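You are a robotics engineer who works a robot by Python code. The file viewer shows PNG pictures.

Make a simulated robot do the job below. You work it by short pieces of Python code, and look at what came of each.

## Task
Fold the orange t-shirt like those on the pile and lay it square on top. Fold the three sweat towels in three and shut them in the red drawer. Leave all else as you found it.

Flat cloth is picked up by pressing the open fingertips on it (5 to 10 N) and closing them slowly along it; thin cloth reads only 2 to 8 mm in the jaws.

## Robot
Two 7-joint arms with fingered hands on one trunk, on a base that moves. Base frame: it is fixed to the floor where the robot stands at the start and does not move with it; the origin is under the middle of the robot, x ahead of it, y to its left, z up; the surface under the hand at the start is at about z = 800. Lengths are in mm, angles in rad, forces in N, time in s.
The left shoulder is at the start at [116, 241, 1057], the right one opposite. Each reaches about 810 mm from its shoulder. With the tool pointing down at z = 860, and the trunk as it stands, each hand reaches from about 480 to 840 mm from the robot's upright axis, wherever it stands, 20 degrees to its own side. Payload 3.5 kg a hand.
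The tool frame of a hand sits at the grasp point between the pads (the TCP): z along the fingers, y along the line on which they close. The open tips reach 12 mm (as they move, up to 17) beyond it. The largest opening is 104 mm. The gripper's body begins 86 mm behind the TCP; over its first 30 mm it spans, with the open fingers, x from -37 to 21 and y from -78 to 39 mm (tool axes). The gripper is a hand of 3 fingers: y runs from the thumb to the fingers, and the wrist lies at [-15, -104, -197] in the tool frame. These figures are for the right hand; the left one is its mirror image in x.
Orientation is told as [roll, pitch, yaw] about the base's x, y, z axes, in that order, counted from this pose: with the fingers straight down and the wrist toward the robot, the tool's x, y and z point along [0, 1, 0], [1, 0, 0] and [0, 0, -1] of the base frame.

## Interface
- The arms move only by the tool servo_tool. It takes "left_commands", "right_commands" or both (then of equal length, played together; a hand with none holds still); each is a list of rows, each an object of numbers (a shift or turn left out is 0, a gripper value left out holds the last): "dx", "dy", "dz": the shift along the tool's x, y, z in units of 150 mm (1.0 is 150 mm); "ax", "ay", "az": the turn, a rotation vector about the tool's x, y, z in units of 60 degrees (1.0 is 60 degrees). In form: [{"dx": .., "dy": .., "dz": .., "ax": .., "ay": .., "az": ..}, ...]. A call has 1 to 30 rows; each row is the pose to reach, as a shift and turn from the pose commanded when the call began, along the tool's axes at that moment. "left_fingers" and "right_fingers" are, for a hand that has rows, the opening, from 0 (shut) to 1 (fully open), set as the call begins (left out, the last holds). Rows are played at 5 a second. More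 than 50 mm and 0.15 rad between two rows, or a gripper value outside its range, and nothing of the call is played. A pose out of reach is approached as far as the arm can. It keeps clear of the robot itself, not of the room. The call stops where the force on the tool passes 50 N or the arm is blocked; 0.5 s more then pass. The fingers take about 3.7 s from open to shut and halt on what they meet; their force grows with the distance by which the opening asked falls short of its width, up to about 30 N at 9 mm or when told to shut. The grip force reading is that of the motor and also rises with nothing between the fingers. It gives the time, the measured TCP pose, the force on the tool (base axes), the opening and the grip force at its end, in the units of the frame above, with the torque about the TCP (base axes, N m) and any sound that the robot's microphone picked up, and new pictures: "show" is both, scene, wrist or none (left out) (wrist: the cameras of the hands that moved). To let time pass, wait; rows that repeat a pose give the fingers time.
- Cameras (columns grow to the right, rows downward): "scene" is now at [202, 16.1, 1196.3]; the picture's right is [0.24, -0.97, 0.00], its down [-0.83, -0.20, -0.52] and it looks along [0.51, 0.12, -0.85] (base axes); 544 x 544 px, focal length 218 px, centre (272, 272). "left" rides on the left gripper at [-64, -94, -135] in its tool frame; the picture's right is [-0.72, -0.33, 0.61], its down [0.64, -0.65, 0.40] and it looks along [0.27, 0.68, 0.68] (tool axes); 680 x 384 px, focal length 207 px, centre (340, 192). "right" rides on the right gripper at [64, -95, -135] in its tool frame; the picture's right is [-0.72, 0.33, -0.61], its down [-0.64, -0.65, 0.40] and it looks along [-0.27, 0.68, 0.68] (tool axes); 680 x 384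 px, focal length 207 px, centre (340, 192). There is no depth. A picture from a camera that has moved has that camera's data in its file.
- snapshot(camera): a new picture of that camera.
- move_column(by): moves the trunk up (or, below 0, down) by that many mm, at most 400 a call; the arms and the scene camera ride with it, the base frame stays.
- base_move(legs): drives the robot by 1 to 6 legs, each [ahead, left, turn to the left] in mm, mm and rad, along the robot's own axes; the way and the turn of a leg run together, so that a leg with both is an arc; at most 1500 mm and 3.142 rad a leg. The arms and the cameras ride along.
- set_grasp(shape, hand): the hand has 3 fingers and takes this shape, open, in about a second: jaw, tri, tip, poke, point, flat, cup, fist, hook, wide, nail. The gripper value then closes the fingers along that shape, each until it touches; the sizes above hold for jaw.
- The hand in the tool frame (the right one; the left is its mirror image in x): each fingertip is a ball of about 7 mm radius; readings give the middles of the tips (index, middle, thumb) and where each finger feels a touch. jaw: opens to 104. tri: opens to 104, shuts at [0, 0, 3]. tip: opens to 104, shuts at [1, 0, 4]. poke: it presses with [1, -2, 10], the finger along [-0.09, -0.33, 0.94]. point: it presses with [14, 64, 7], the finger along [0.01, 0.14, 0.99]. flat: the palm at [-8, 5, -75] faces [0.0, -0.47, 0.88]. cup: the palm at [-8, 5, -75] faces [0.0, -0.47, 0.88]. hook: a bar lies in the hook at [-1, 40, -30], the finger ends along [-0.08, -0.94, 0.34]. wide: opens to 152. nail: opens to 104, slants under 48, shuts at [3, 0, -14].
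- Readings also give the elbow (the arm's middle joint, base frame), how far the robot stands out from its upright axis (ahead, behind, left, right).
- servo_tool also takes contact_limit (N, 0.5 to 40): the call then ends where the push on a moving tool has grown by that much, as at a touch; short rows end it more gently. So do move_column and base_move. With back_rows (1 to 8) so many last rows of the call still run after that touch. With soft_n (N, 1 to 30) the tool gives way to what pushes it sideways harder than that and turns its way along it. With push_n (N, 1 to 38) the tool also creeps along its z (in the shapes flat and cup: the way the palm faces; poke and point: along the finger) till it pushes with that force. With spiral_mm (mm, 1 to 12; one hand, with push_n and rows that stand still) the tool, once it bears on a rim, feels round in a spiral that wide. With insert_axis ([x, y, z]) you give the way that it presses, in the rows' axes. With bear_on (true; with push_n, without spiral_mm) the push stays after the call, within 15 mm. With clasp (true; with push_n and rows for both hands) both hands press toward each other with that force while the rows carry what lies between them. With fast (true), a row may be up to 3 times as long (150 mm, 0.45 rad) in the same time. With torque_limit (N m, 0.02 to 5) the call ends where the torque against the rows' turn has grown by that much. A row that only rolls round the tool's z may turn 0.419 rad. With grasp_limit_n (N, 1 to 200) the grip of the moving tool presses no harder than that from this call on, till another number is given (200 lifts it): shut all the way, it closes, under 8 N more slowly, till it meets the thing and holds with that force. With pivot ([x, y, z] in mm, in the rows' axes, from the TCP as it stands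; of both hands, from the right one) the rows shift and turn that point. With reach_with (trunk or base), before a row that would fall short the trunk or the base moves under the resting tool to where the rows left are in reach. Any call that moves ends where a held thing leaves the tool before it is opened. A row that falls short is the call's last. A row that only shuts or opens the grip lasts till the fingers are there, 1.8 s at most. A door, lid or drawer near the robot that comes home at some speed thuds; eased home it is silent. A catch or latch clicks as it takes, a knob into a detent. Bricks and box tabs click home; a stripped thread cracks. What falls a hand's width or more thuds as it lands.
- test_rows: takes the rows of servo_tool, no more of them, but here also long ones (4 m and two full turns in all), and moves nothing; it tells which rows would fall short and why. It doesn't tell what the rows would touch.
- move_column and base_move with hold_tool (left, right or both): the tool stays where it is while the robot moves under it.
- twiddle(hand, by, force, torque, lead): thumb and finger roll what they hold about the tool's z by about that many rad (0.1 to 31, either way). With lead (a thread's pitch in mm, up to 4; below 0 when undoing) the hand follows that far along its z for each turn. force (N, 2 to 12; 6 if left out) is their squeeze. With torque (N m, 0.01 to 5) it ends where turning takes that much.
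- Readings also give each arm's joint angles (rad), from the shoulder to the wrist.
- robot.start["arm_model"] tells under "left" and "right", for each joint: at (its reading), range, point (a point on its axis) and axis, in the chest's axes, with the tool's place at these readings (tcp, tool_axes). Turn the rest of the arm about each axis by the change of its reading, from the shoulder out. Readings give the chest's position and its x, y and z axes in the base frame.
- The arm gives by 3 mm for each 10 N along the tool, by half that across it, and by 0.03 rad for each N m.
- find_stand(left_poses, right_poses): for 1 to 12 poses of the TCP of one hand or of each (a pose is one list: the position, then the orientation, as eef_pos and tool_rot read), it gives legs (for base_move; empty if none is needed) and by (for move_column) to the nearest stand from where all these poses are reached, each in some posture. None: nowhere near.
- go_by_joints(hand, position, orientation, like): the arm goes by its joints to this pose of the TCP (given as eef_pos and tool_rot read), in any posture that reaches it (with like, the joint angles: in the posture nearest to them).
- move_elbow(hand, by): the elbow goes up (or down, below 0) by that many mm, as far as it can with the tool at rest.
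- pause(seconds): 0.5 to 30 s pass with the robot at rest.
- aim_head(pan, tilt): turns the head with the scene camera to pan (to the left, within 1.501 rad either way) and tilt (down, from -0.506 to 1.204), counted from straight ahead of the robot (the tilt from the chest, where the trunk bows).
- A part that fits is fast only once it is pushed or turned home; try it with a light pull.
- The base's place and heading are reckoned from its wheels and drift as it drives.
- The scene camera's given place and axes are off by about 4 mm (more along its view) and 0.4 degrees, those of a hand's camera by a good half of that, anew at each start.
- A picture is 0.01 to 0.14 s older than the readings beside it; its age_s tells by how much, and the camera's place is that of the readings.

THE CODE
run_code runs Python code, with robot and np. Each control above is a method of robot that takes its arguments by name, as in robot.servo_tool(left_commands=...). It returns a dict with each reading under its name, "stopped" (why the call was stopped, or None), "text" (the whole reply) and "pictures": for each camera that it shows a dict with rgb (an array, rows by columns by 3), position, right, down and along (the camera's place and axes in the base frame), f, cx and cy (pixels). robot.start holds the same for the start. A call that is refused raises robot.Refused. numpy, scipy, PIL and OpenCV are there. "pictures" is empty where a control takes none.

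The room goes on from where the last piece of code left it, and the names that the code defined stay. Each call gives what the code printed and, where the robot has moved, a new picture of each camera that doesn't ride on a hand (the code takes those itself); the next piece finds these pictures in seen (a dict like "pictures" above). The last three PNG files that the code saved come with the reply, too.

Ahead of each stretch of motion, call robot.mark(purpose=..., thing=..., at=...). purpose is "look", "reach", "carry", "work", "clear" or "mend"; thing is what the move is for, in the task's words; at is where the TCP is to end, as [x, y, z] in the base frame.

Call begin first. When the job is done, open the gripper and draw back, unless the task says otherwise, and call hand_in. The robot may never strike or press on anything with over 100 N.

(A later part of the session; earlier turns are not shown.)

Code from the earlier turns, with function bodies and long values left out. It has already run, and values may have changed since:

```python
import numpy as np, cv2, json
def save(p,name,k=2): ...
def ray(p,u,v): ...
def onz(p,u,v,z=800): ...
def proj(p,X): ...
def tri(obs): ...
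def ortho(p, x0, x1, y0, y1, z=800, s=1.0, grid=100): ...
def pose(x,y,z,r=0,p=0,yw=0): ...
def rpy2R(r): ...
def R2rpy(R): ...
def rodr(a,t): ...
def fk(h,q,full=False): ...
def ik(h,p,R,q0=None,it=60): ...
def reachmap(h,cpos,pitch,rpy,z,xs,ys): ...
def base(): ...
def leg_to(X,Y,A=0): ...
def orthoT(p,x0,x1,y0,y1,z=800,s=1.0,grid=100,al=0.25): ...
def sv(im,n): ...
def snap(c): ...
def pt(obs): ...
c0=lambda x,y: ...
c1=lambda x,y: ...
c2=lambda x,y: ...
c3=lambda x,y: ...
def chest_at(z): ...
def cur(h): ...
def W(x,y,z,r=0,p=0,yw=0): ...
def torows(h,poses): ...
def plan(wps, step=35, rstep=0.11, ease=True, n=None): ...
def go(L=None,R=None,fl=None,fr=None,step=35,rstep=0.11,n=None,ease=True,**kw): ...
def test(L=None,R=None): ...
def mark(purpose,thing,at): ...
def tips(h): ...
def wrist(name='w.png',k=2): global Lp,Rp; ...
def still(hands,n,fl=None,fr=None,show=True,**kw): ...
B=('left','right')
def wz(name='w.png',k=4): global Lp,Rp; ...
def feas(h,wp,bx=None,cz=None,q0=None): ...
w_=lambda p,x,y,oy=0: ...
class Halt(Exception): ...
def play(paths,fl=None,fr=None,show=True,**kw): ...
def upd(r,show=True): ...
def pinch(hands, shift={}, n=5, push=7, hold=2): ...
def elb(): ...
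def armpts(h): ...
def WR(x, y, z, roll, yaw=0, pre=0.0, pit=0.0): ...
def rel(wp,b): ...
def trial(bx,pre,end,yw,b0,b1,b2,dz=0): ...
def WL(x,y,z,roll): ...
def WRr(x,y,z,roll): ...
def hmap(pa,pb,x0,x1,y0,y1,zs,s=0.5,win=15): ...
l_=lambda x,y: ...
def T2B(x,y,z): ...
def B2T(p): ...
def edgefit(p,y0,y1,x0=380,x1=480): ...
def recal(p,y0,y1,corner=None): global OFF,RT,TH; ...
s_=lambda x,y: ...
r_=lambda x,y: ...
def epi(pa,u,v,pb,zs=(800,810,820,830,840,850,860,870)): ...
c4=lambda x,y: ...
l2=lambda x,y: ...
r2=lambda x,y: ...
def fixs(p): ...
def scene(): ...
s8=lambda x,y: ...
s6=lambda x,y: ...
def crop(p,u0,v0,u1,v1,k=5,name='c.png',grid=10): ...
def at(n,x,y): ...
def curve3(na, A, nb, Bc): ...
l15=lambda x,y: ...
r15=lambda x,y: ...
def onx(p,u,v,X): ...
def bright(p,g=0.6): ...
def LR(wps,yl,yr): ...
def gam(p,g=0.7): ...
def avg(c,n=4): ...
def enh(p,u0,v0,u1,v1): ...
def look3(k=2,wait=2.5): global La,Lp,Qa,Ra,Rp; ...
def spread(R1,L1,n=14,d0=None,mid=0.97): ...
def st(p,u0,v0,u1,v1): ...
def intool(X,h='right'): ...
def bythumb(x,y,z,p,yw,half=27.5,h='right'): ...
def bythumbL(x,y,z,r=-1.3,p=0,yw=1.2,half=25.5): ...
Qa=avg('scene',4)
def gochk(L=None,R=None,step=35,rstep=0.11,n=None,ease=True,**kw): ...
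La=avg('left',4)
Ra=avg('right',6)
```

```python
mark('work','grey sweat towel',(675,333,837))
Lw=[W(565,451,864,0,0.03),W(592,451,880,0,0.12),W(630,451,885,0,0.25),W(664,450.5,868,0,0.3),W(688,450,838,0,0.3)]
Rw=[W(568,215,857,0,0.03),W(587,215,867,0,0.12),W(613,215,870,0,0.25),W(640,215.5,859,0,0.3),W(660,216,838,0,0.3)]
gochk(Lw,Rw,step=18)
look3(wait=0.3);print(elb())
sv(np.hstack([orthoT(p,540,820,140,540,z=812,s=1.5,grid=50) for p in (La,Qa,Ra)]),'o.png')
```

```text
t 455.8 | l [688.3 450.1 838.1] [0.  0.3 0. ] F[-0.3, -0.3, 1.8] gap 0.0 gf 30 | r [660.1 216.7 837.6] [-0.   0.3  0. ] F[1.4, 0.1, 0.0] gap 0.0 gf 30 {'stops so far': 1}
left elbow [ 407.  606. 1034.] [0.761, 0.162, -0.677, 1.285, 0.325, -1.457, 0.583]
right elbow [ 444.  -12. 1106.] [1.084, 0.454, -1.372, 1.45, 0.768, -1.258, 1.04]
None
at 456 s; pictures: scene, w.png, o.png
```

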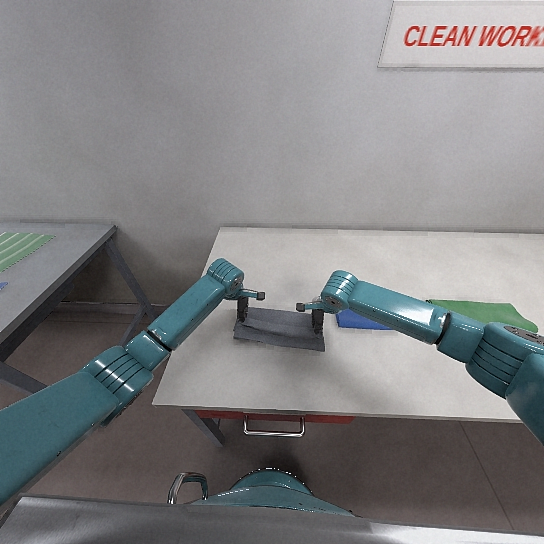

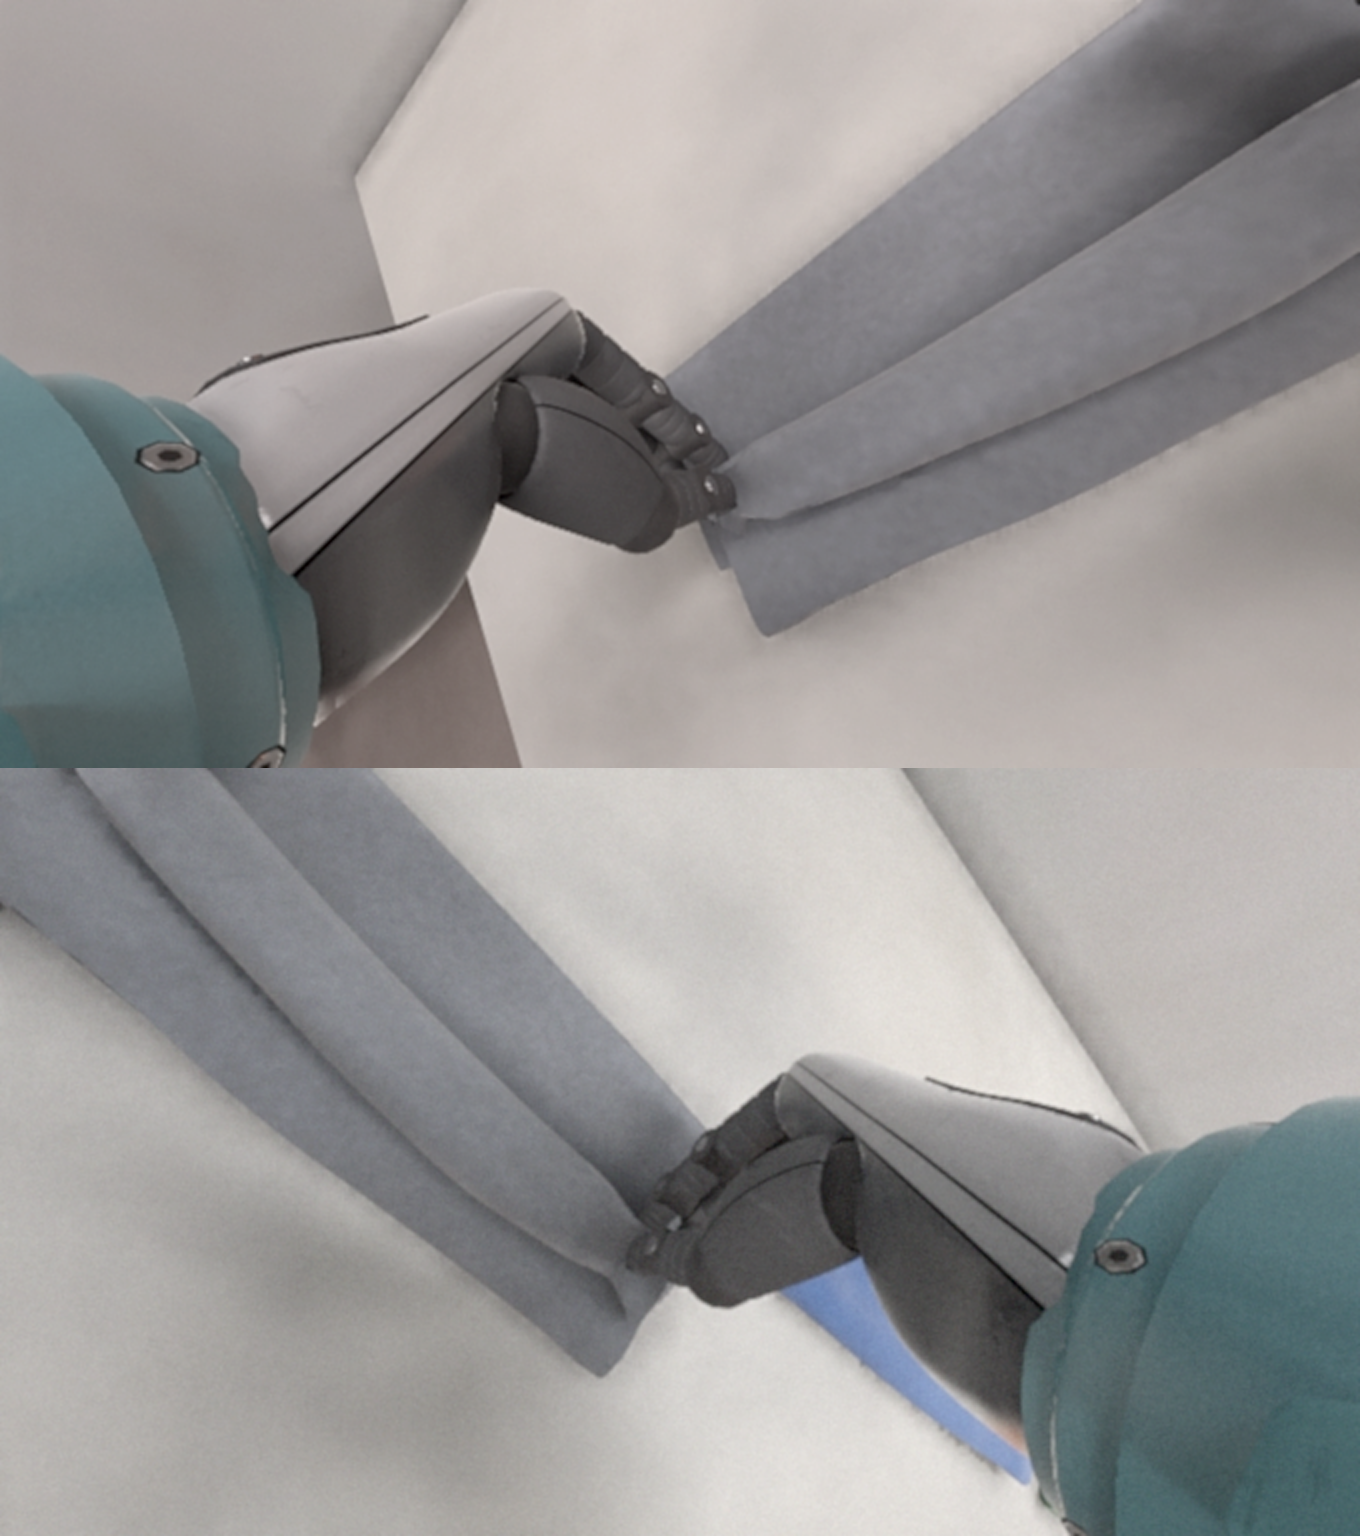

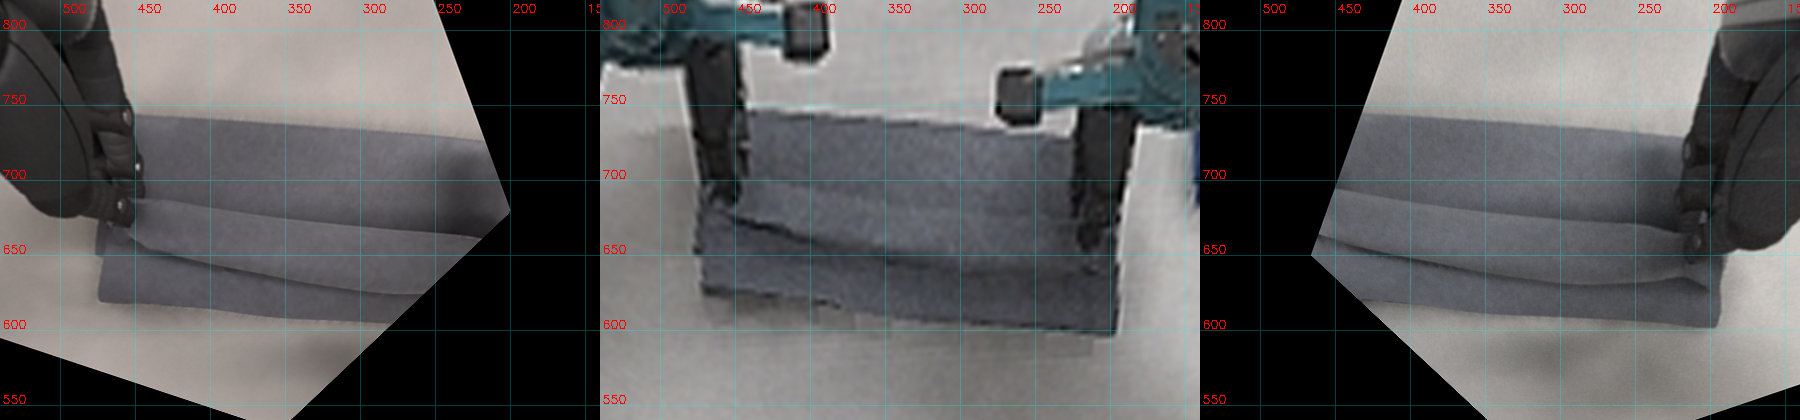

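```python
mark('clear','grey sweat towel',(720,333,840))
go([W(692,450,838,0,0.12),W(698,450,838,0,0)],[W(664,216,838,0,0.12),W(670,216,838,0,0)],fl=0.45,fr=0.45,n=7,ease=False)
go([W(726,450,838)],[W(698,216,838)],n=4)
look3(wait=0.5)
sv(np.hstack([orthoT(p,540,820,140,540,z=812,s=1.5,grid=50) for p in (La,Qa,Ra)]),'o.png')
```

```text
t 458.5 | l [698.1 449.7 838.4] [0.   0.01 0.  ] F[-0.2, 0.3, 1.0] gap 47.1 gf 0 | r [669.4 216.4 839. ] [0.   0.01 0.  ] F[-0.3, 0.4, 0.8] gap 47.1 gf 0 {'stops so far': 1}
t 459.9 | l [725.8 450.2 837.4] [-0. -0.  0.] F[-0.1, -0.5, 0.5] gap 47.1 gf 0 | r [698.6 215.6 837.8] [-0.01 -0.   -0.01] F[0.0, 0.1, 0.1] gap 47.8 gf 0 {'stops so far': 1}
at 460 s; pictures: scene, w.png, o.png
```

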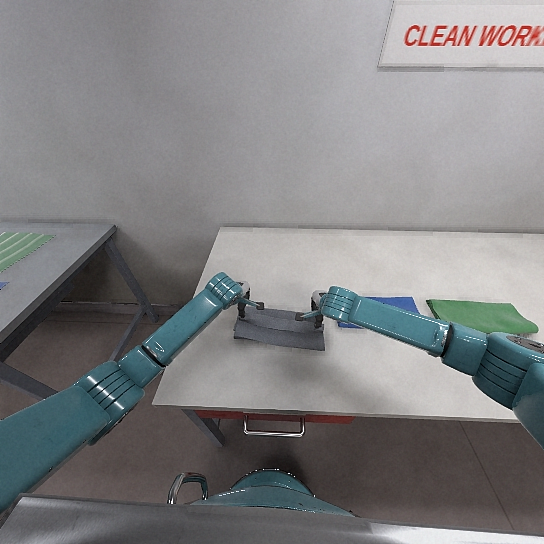

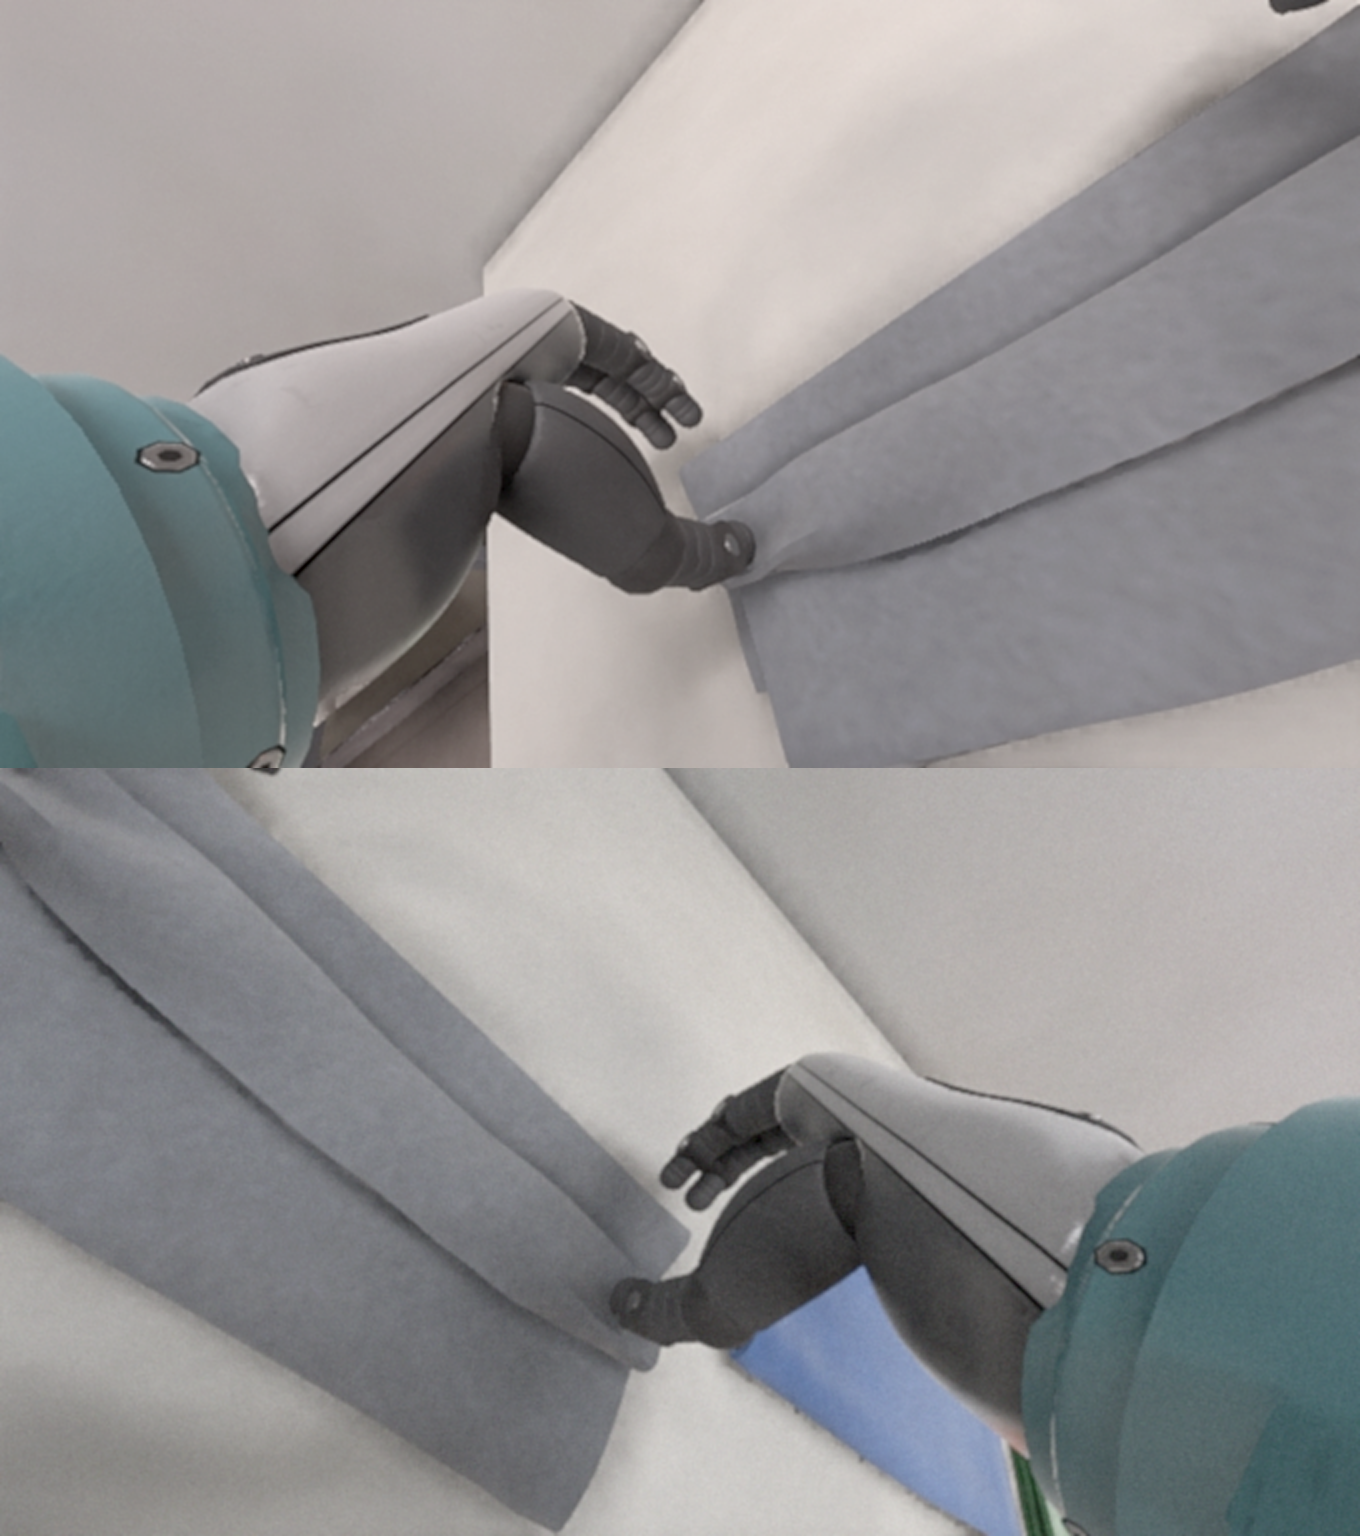

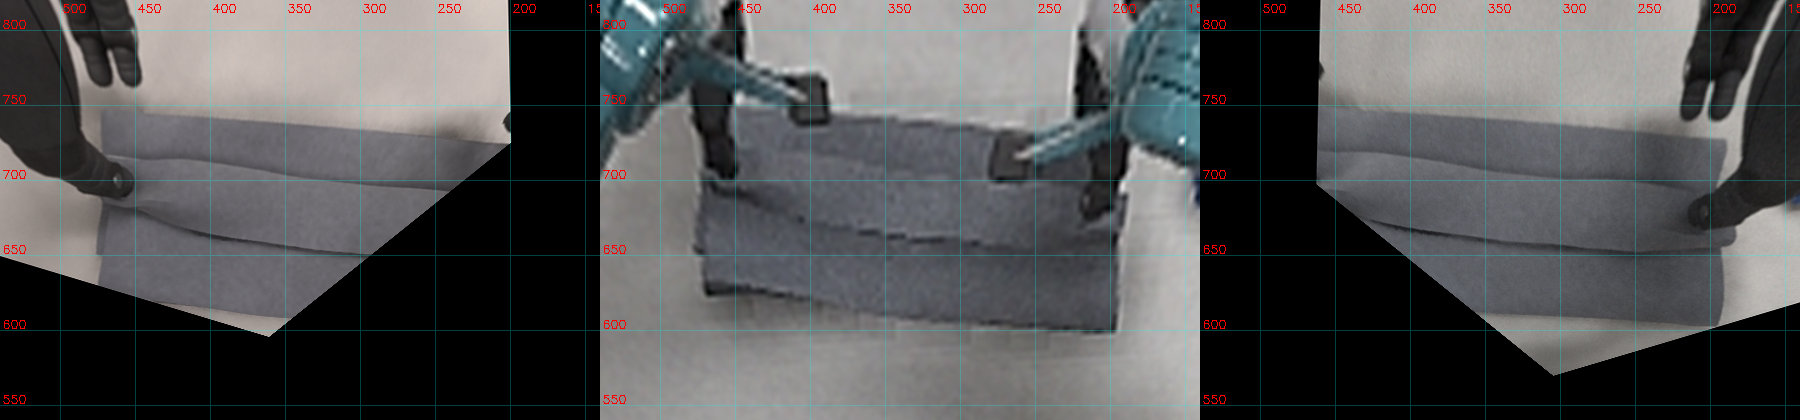

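```python
mark('work','grey sweat towel',(750,333,834))
go([W(740,450,835),W(768,450,834)],[W(713,216,835),W(741,216,834)],n=6)
look3(wait=0.5)
sv(np.hstack([orthoT(p,540,820,140,540,z=812,s=1.5,grid=50) for p in (La,Qa,Ra)]),'o.png')
```

```text
t 461.5 | l [767.9 450.1 834.5] [ 0.   -0.   -0.01] F[-0.1, 0.1, -0.3] gap 47.1 gf 0 | r [741.1 216.3 833.7] [ 0. -0.  0.] F[-0.2, 0.3, 0.0] gap 47.8 gf 0 {'stops so far': 1}
at 461 s; pictures: scene, w.png, o.png
```

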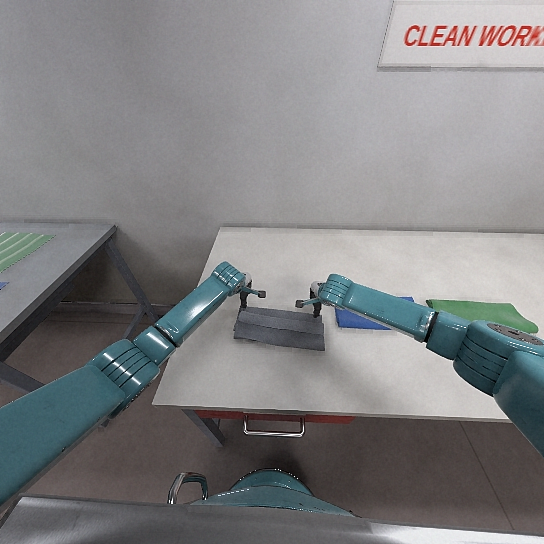

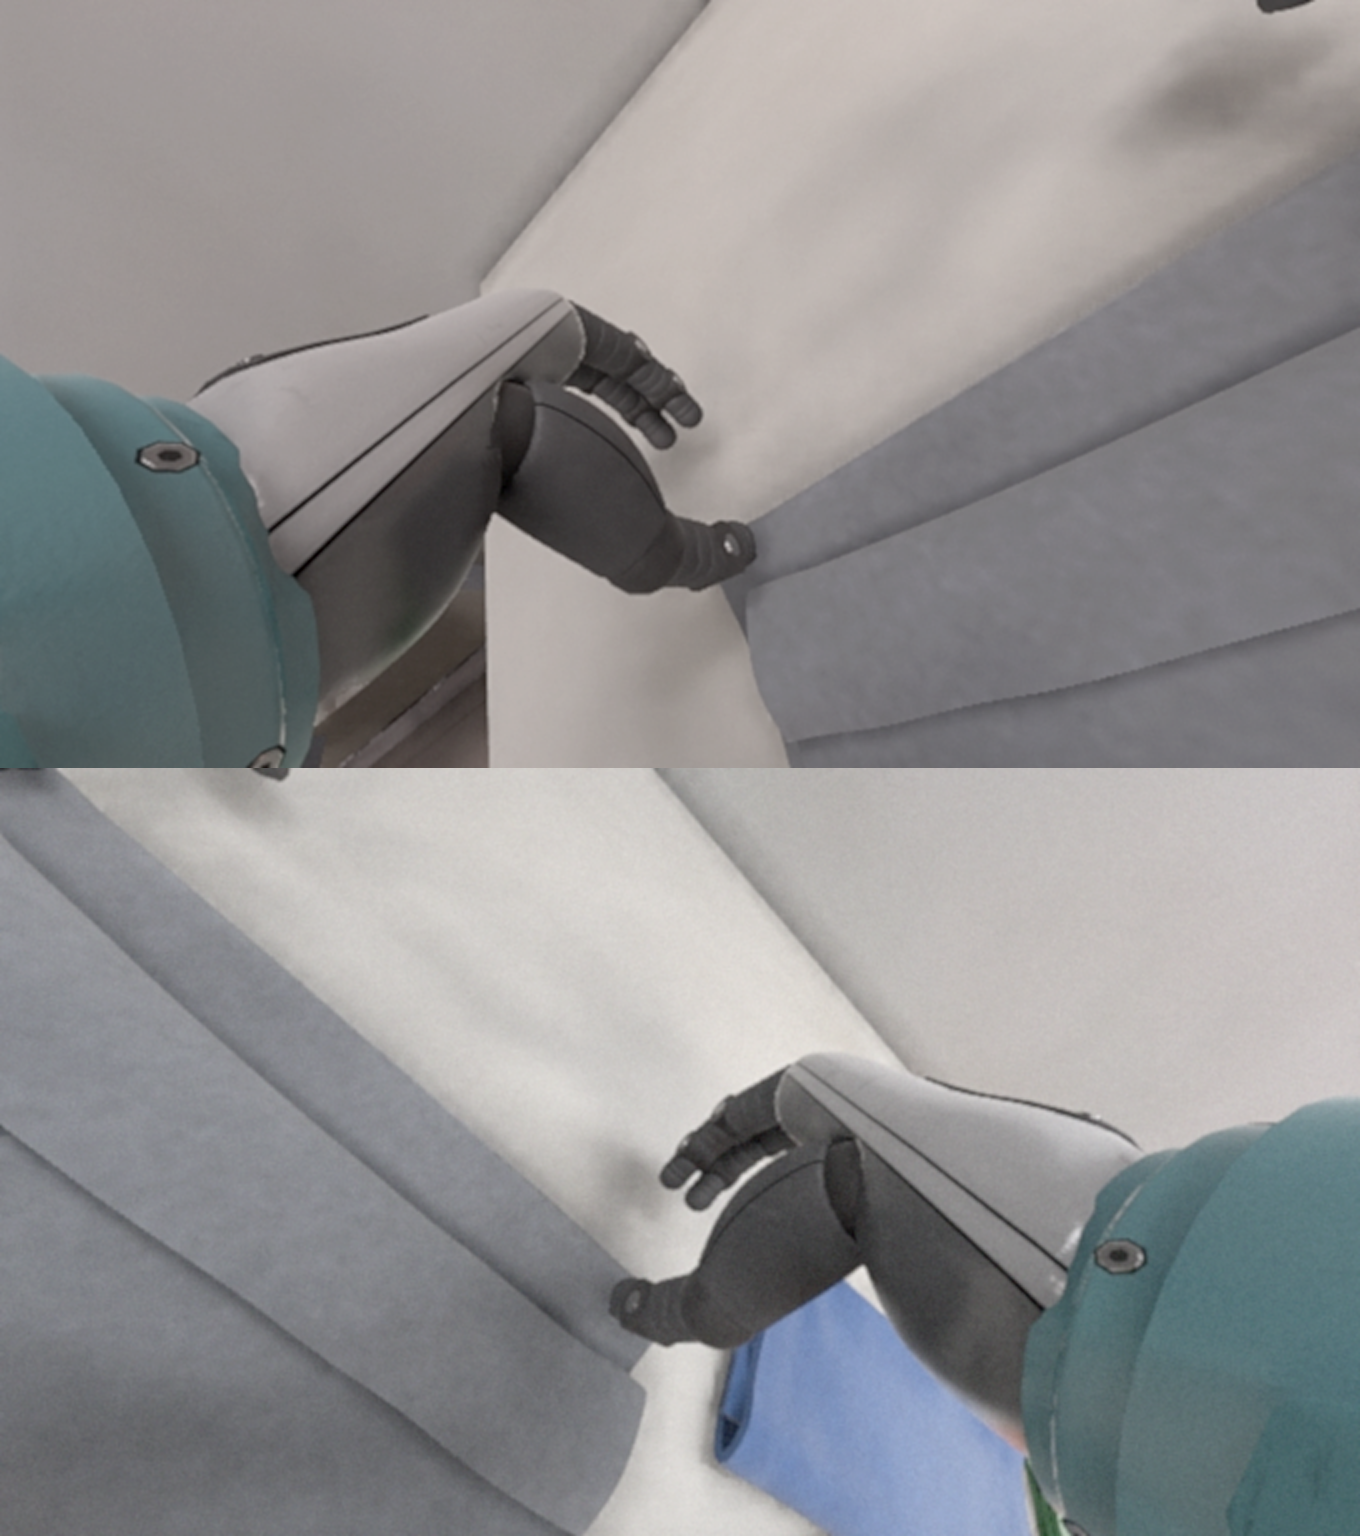

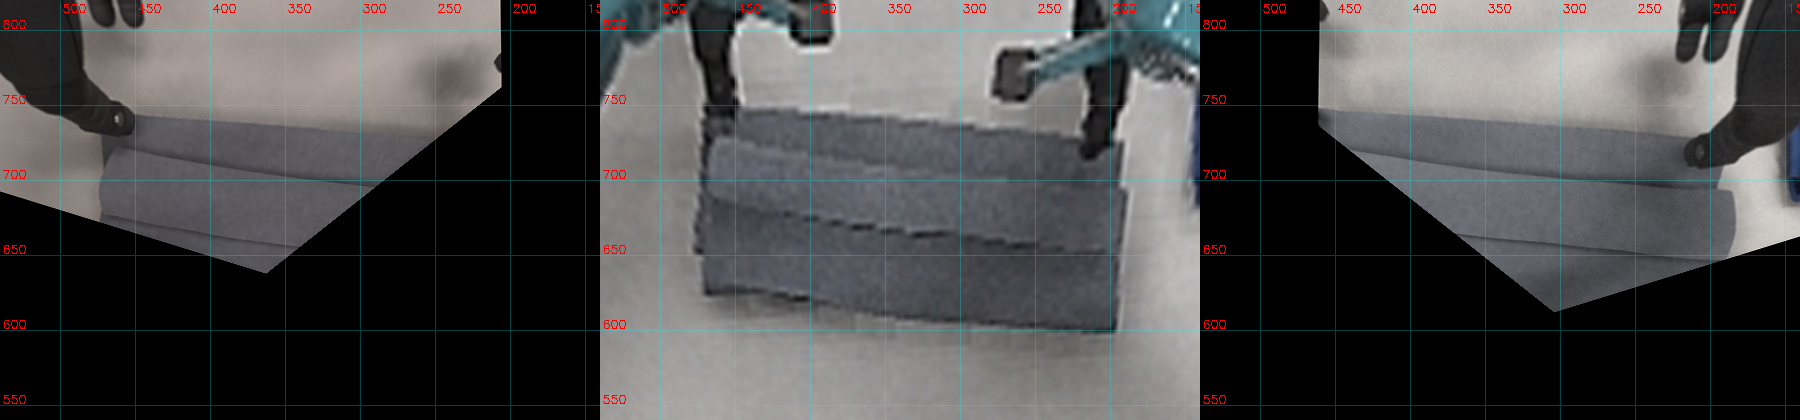

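```python
mark('mend','grey sweat towel',(750,333,826))
go([W(760,451,846),W(728,451,846),W(717,451,830)],[W(733,214,846),W(698,214,846),W(687,214,830)],step=18)
still(B,4,push_n=3)
pl,pr=cur('left'),cur('right')
N=10
play({'left':[(pl[0]+np.array([36,1.5,0])*(i+1)/N,pl[1]) for i in range(N)],'right':[(pr[0]+np.array([36,-1.5,0])*(i+1)/N,pr[1]) for i in range(N)]},push_n=3)
look3(wait=0.2)
sv(np.hstack([orthoT(p,540,820,140,540,z=812,s=1.5,grid=50) for p in (La,Qa,Ra)]),'o.png')
```

```text
t 463.1 | l [716.9 450.6 829.6] [0.   0.01 0.  ] F[0.4, -0.4, 1.0] gap 46.9 gf 0 | r [687.6 213.3 829.5] [ 0. -0.  0.] F[0.1, 0.3, 0.9] gap 47.8 gf 0 {'stops so far': 1}
t 464.3 | l [716.9 450.5 827.8] [0.   0.01 0.  ] F[1.1, 0.0, 1.3] gap 46.9 gf 0 | r [687.  213.3 826. ] [ 0. -0.  0.] F[0.9, 0.2, 1.8] gap 46.7 gf 0 {'stops so far': 1}
t 466.8 | l [752.7 451.9 824.4] [0.   0.01 0.  ] F[-0.5, -0.6, 1.6] gap 46.9 gf 0 | r [722.8 212.2 824.2] [-0.  0.  0.] F[-0.5, 1.0, 2.1] gap 47.6 gf 0 {'stops so far': 1}
at 467 s; pictures: scene, w.png, o.png
```

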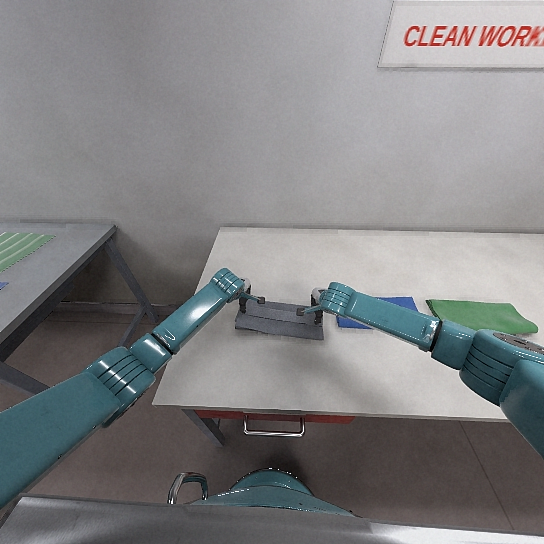

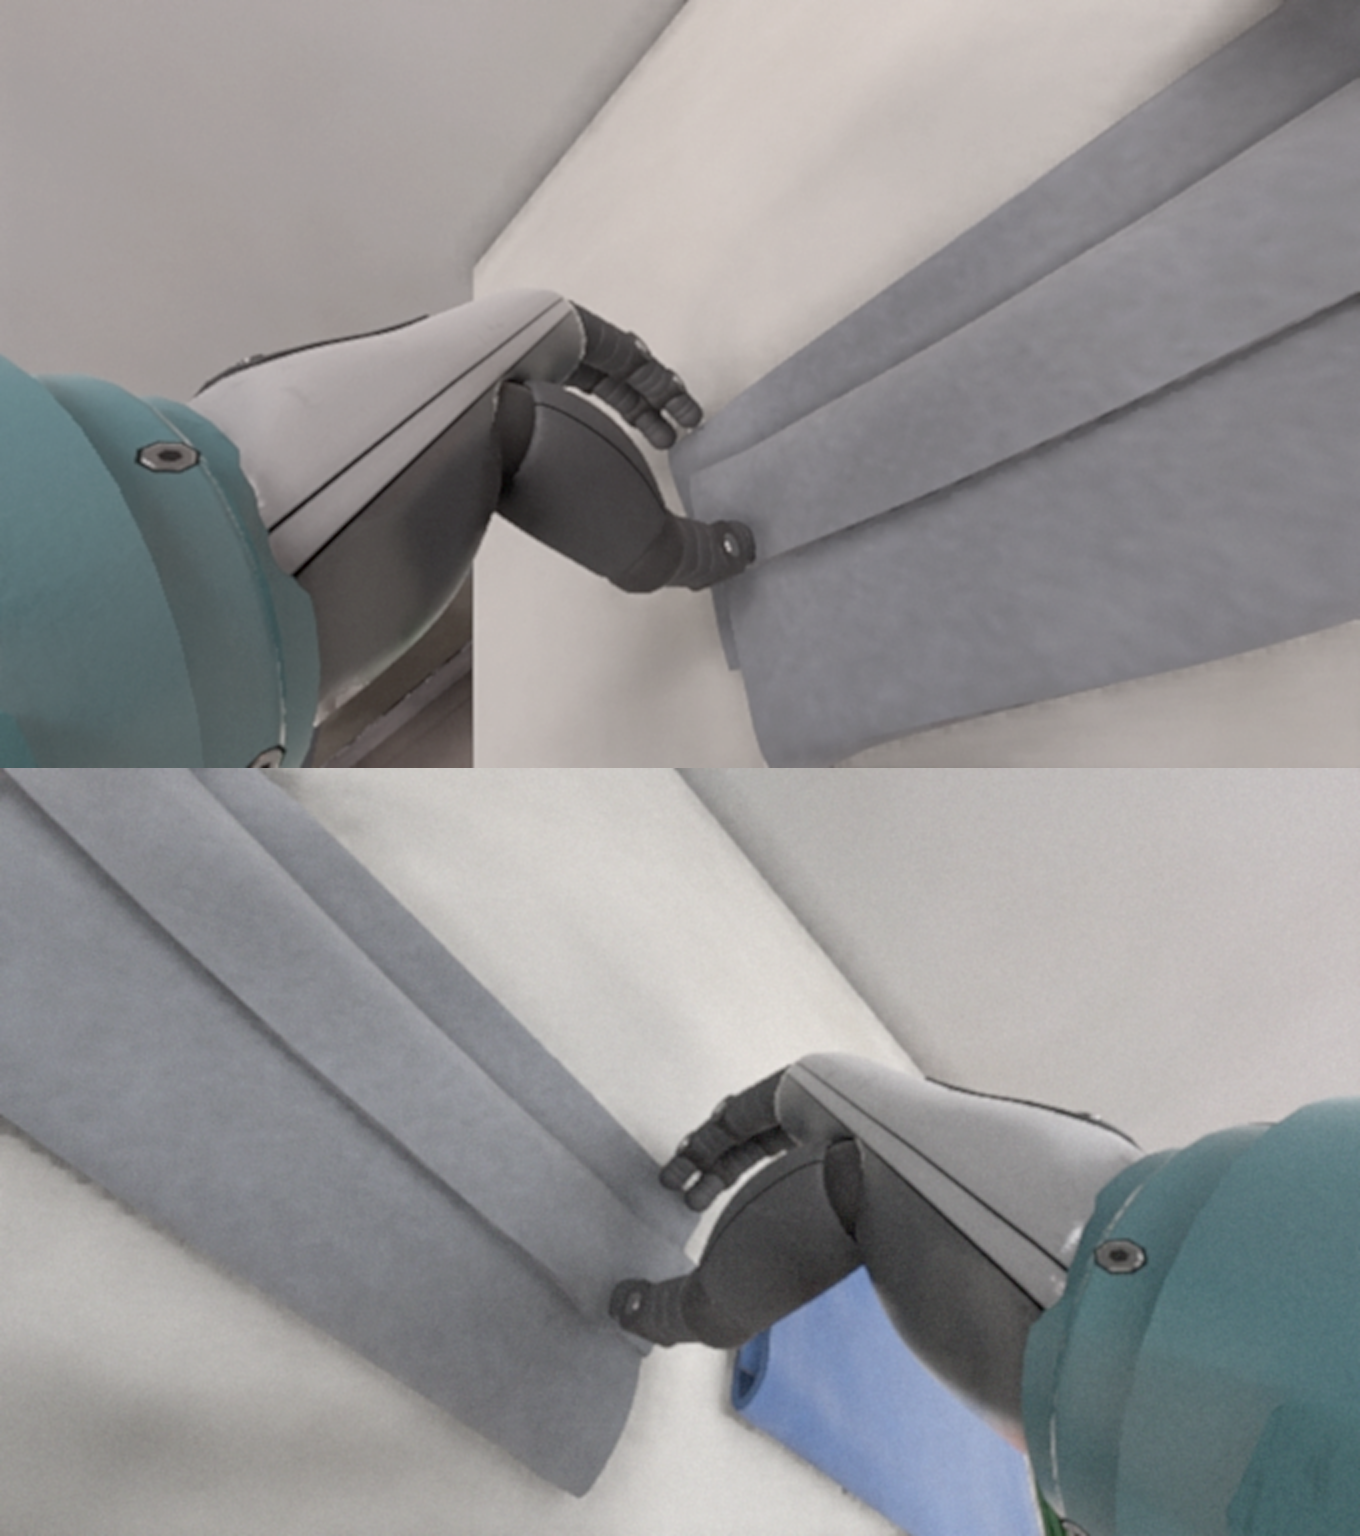

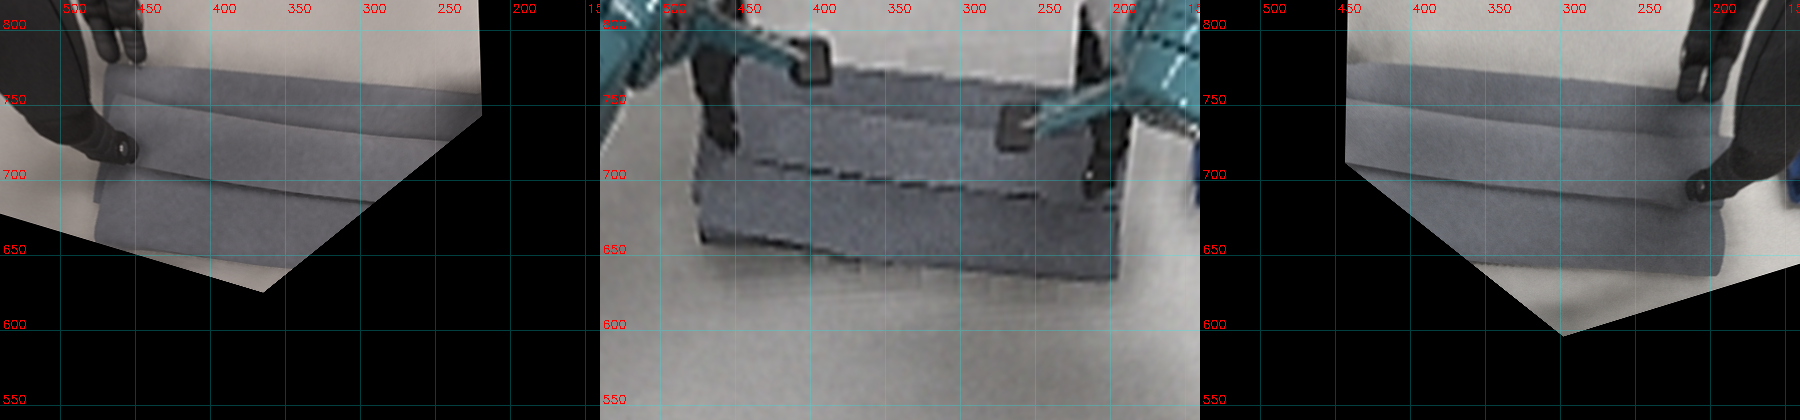

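```python
go([W(750,451,838),W(725,450,840,0,-0.04)],[W(720,213,838),W(697,215,840,0,-0.04)],n=4,ease=False)
go([W(713,450,838,0,-0.04),W(712,450,828,0,-0.04)],[W(685,215,838,0,-0.04),W(684,215,828,0,-0.04)],fl=0.13,fr=0.13,n=7)
wz('w.png')
print(tips('left'),tips('right'))
sv(np.hstack([orthoT(p,580,820,140,540,z=814,s=2,grid=50) for p in (Lp,Rp)]),'o.png')
```

```text
t 468.1 | l [725.5 450.4 839.1] [-0.   -0.04  0.  ] F[0.4, -0.4, 0.0] gap 46.7 gf 0 | r [697.5 215.1 839.5] [ 0.01 -0.04 -0.  ] F[0.4, 0.3, 0.3] gap 46.9 gf 0 {'stops so far': 1}
t 470.0 | l [712.  449.9 828. ] [-0.   -0.04 -0.01] F[0.0, -0.2, 1.3] gap 12.0 gf 0 | r [683.9 214.5 827.6] [-0.   -0.04 -0.  ] F[-0.1, 0.6, 1.5] gap 12.9 gf 0 {'stops so far': 1}
[[724.97953318 444.68262335 824.56047267]
 [725.46398463 461.28134605 825.02706854]
 [697.88190555 449.95589079 824.70616852]] [[696.43691511 220.72860415 823.95517856]
 [698.65013477 203.82002738 824.39300293]
 [669.96430089 215.44641914 824.76710072]]
at 470 s; pictures: scene, w.png, o.png
```

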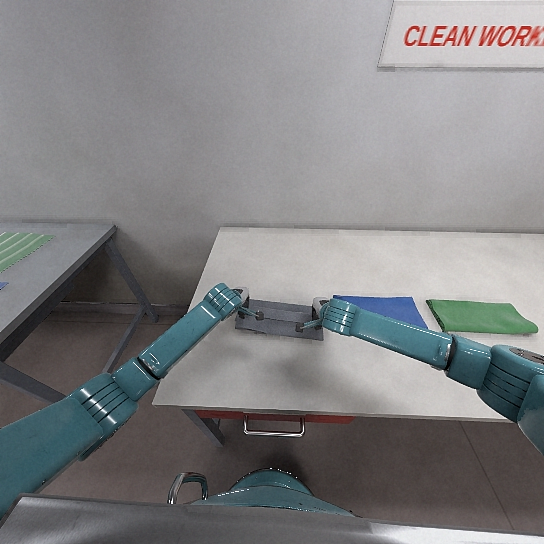

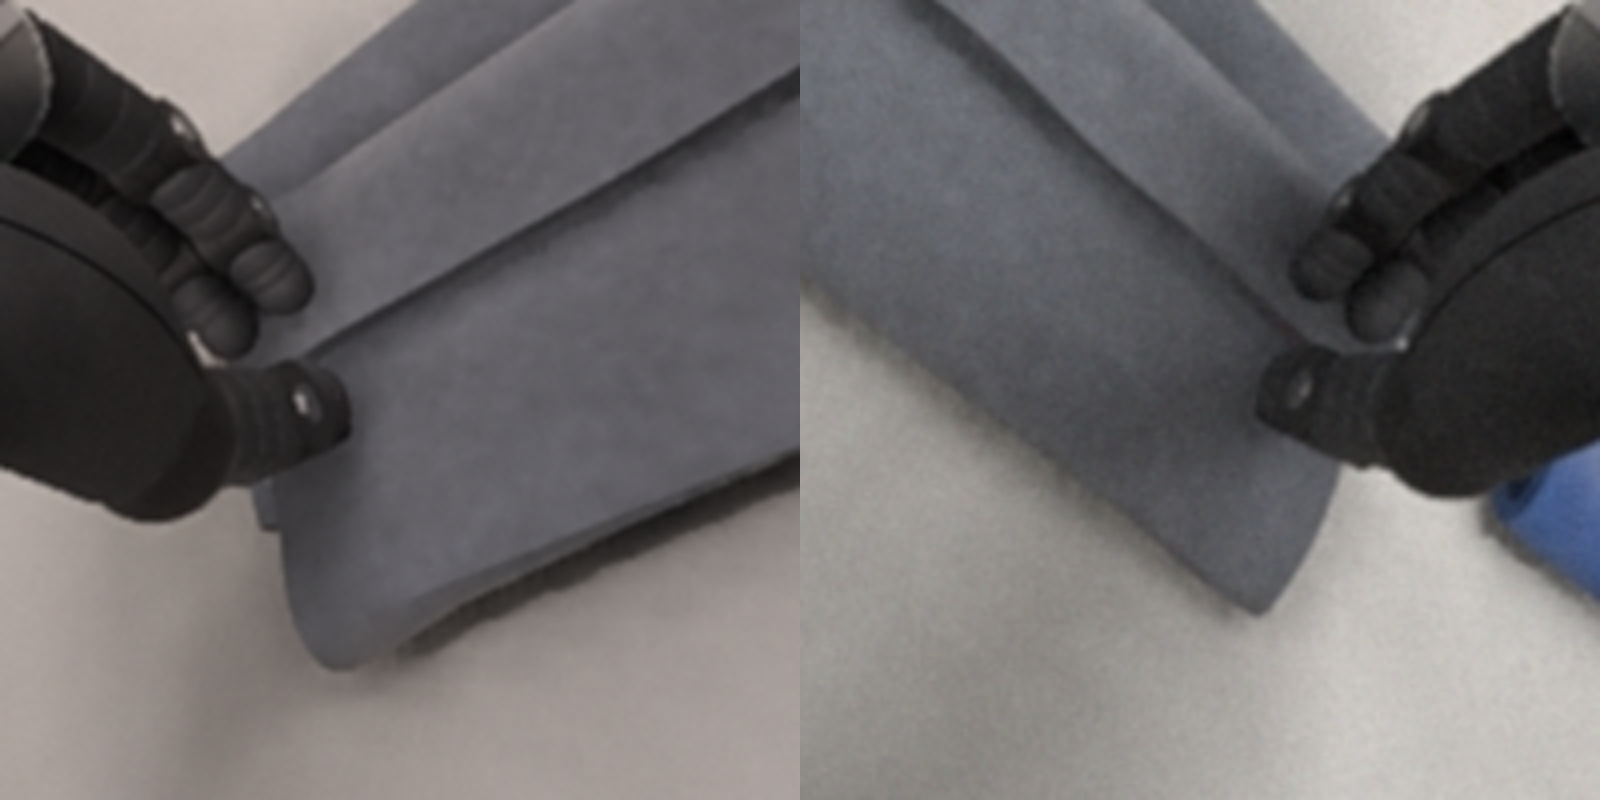

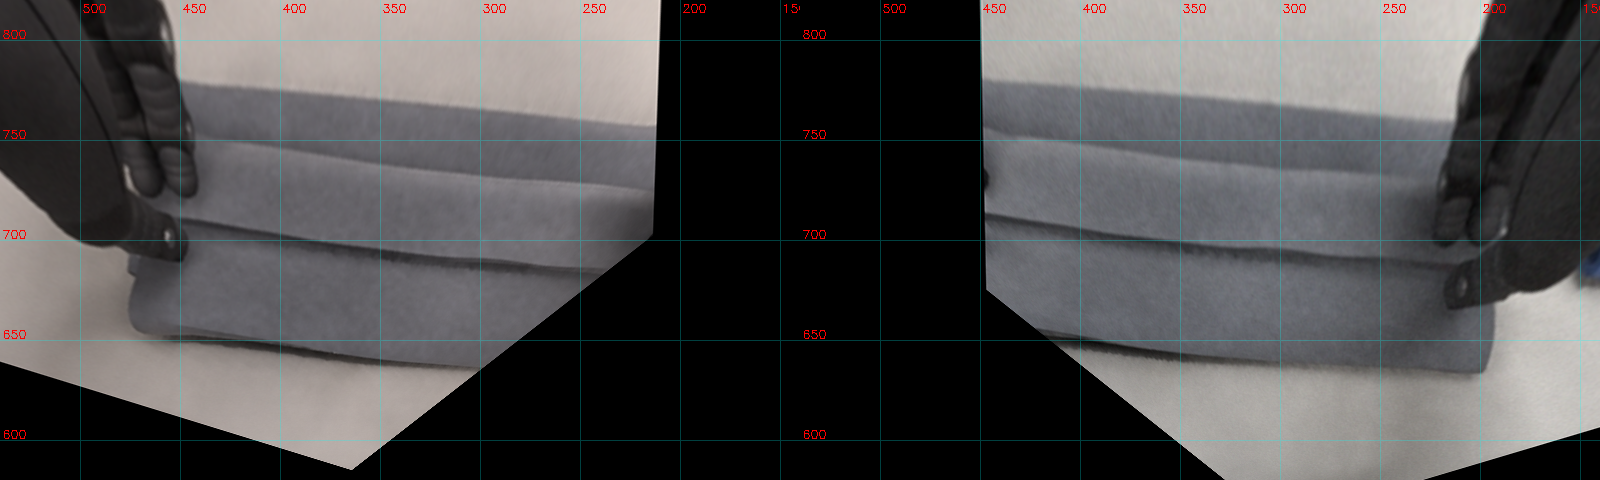

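```python
still(B,4,push_n=6)
pl,pr=cur('left'),cur('right')
N=8
play({'left':[(pl[0]+np.array([21,0,0])*min(1,(i+1)/7.3),pl[1]) for i in range(N)],'right':[(pr[0]+np.array([21,0,0])*min(1,(i+1)/7.3),pr[1]) for i in range(N)]},fl=0.53,fr=0.53,push_n=6)
wz('w.png')
print(tips('left'),tips('right'))
Qa=scene()
sv(np.hstack([orthoT(p,600,840,140,540,z=814,s=1.5,grid=50) for p in (Lp,Qa,Rp)]),'o.png')
```

```text
t 471.1 | l [711.9 450.  824.3] [-0.   -0.04 -0.01] F[0.2, -0.1, 2.9] gap 12.7 gf 0 | r [683.5 214.7 824.2] [-0.   -0.04 -0.  ] F[-0.3, 0.1, 3.7] gap 13.1 gf 0 {'stops so far': 1}
t 473.2 | l [733.4 449.2 822. ] [-0.01 -0.05 -0.01] F[-0.7, -0.4, 6.6] gap 25.3 gf 2 | r [706.5 215.5 821.3] [-0.   -0.05 -0.  ] F[0.4, 0.1, 5.5] gap 53.8 gf 0 {'stops so far': 1}
[[750.36453405 443.55632239 819.82482746]
 [752.90430092 460.33573692 819.85367905]
 [715.60216147 449.14814078 819.16224216]] [[740.52884275 220.69702125 819.01221107]
 [740.3039482  204.196417   818.76832196]
 [671.43549526 215.95792584 816.90738154]]
at 473 s; pictures: scene, w.png, o.png
```

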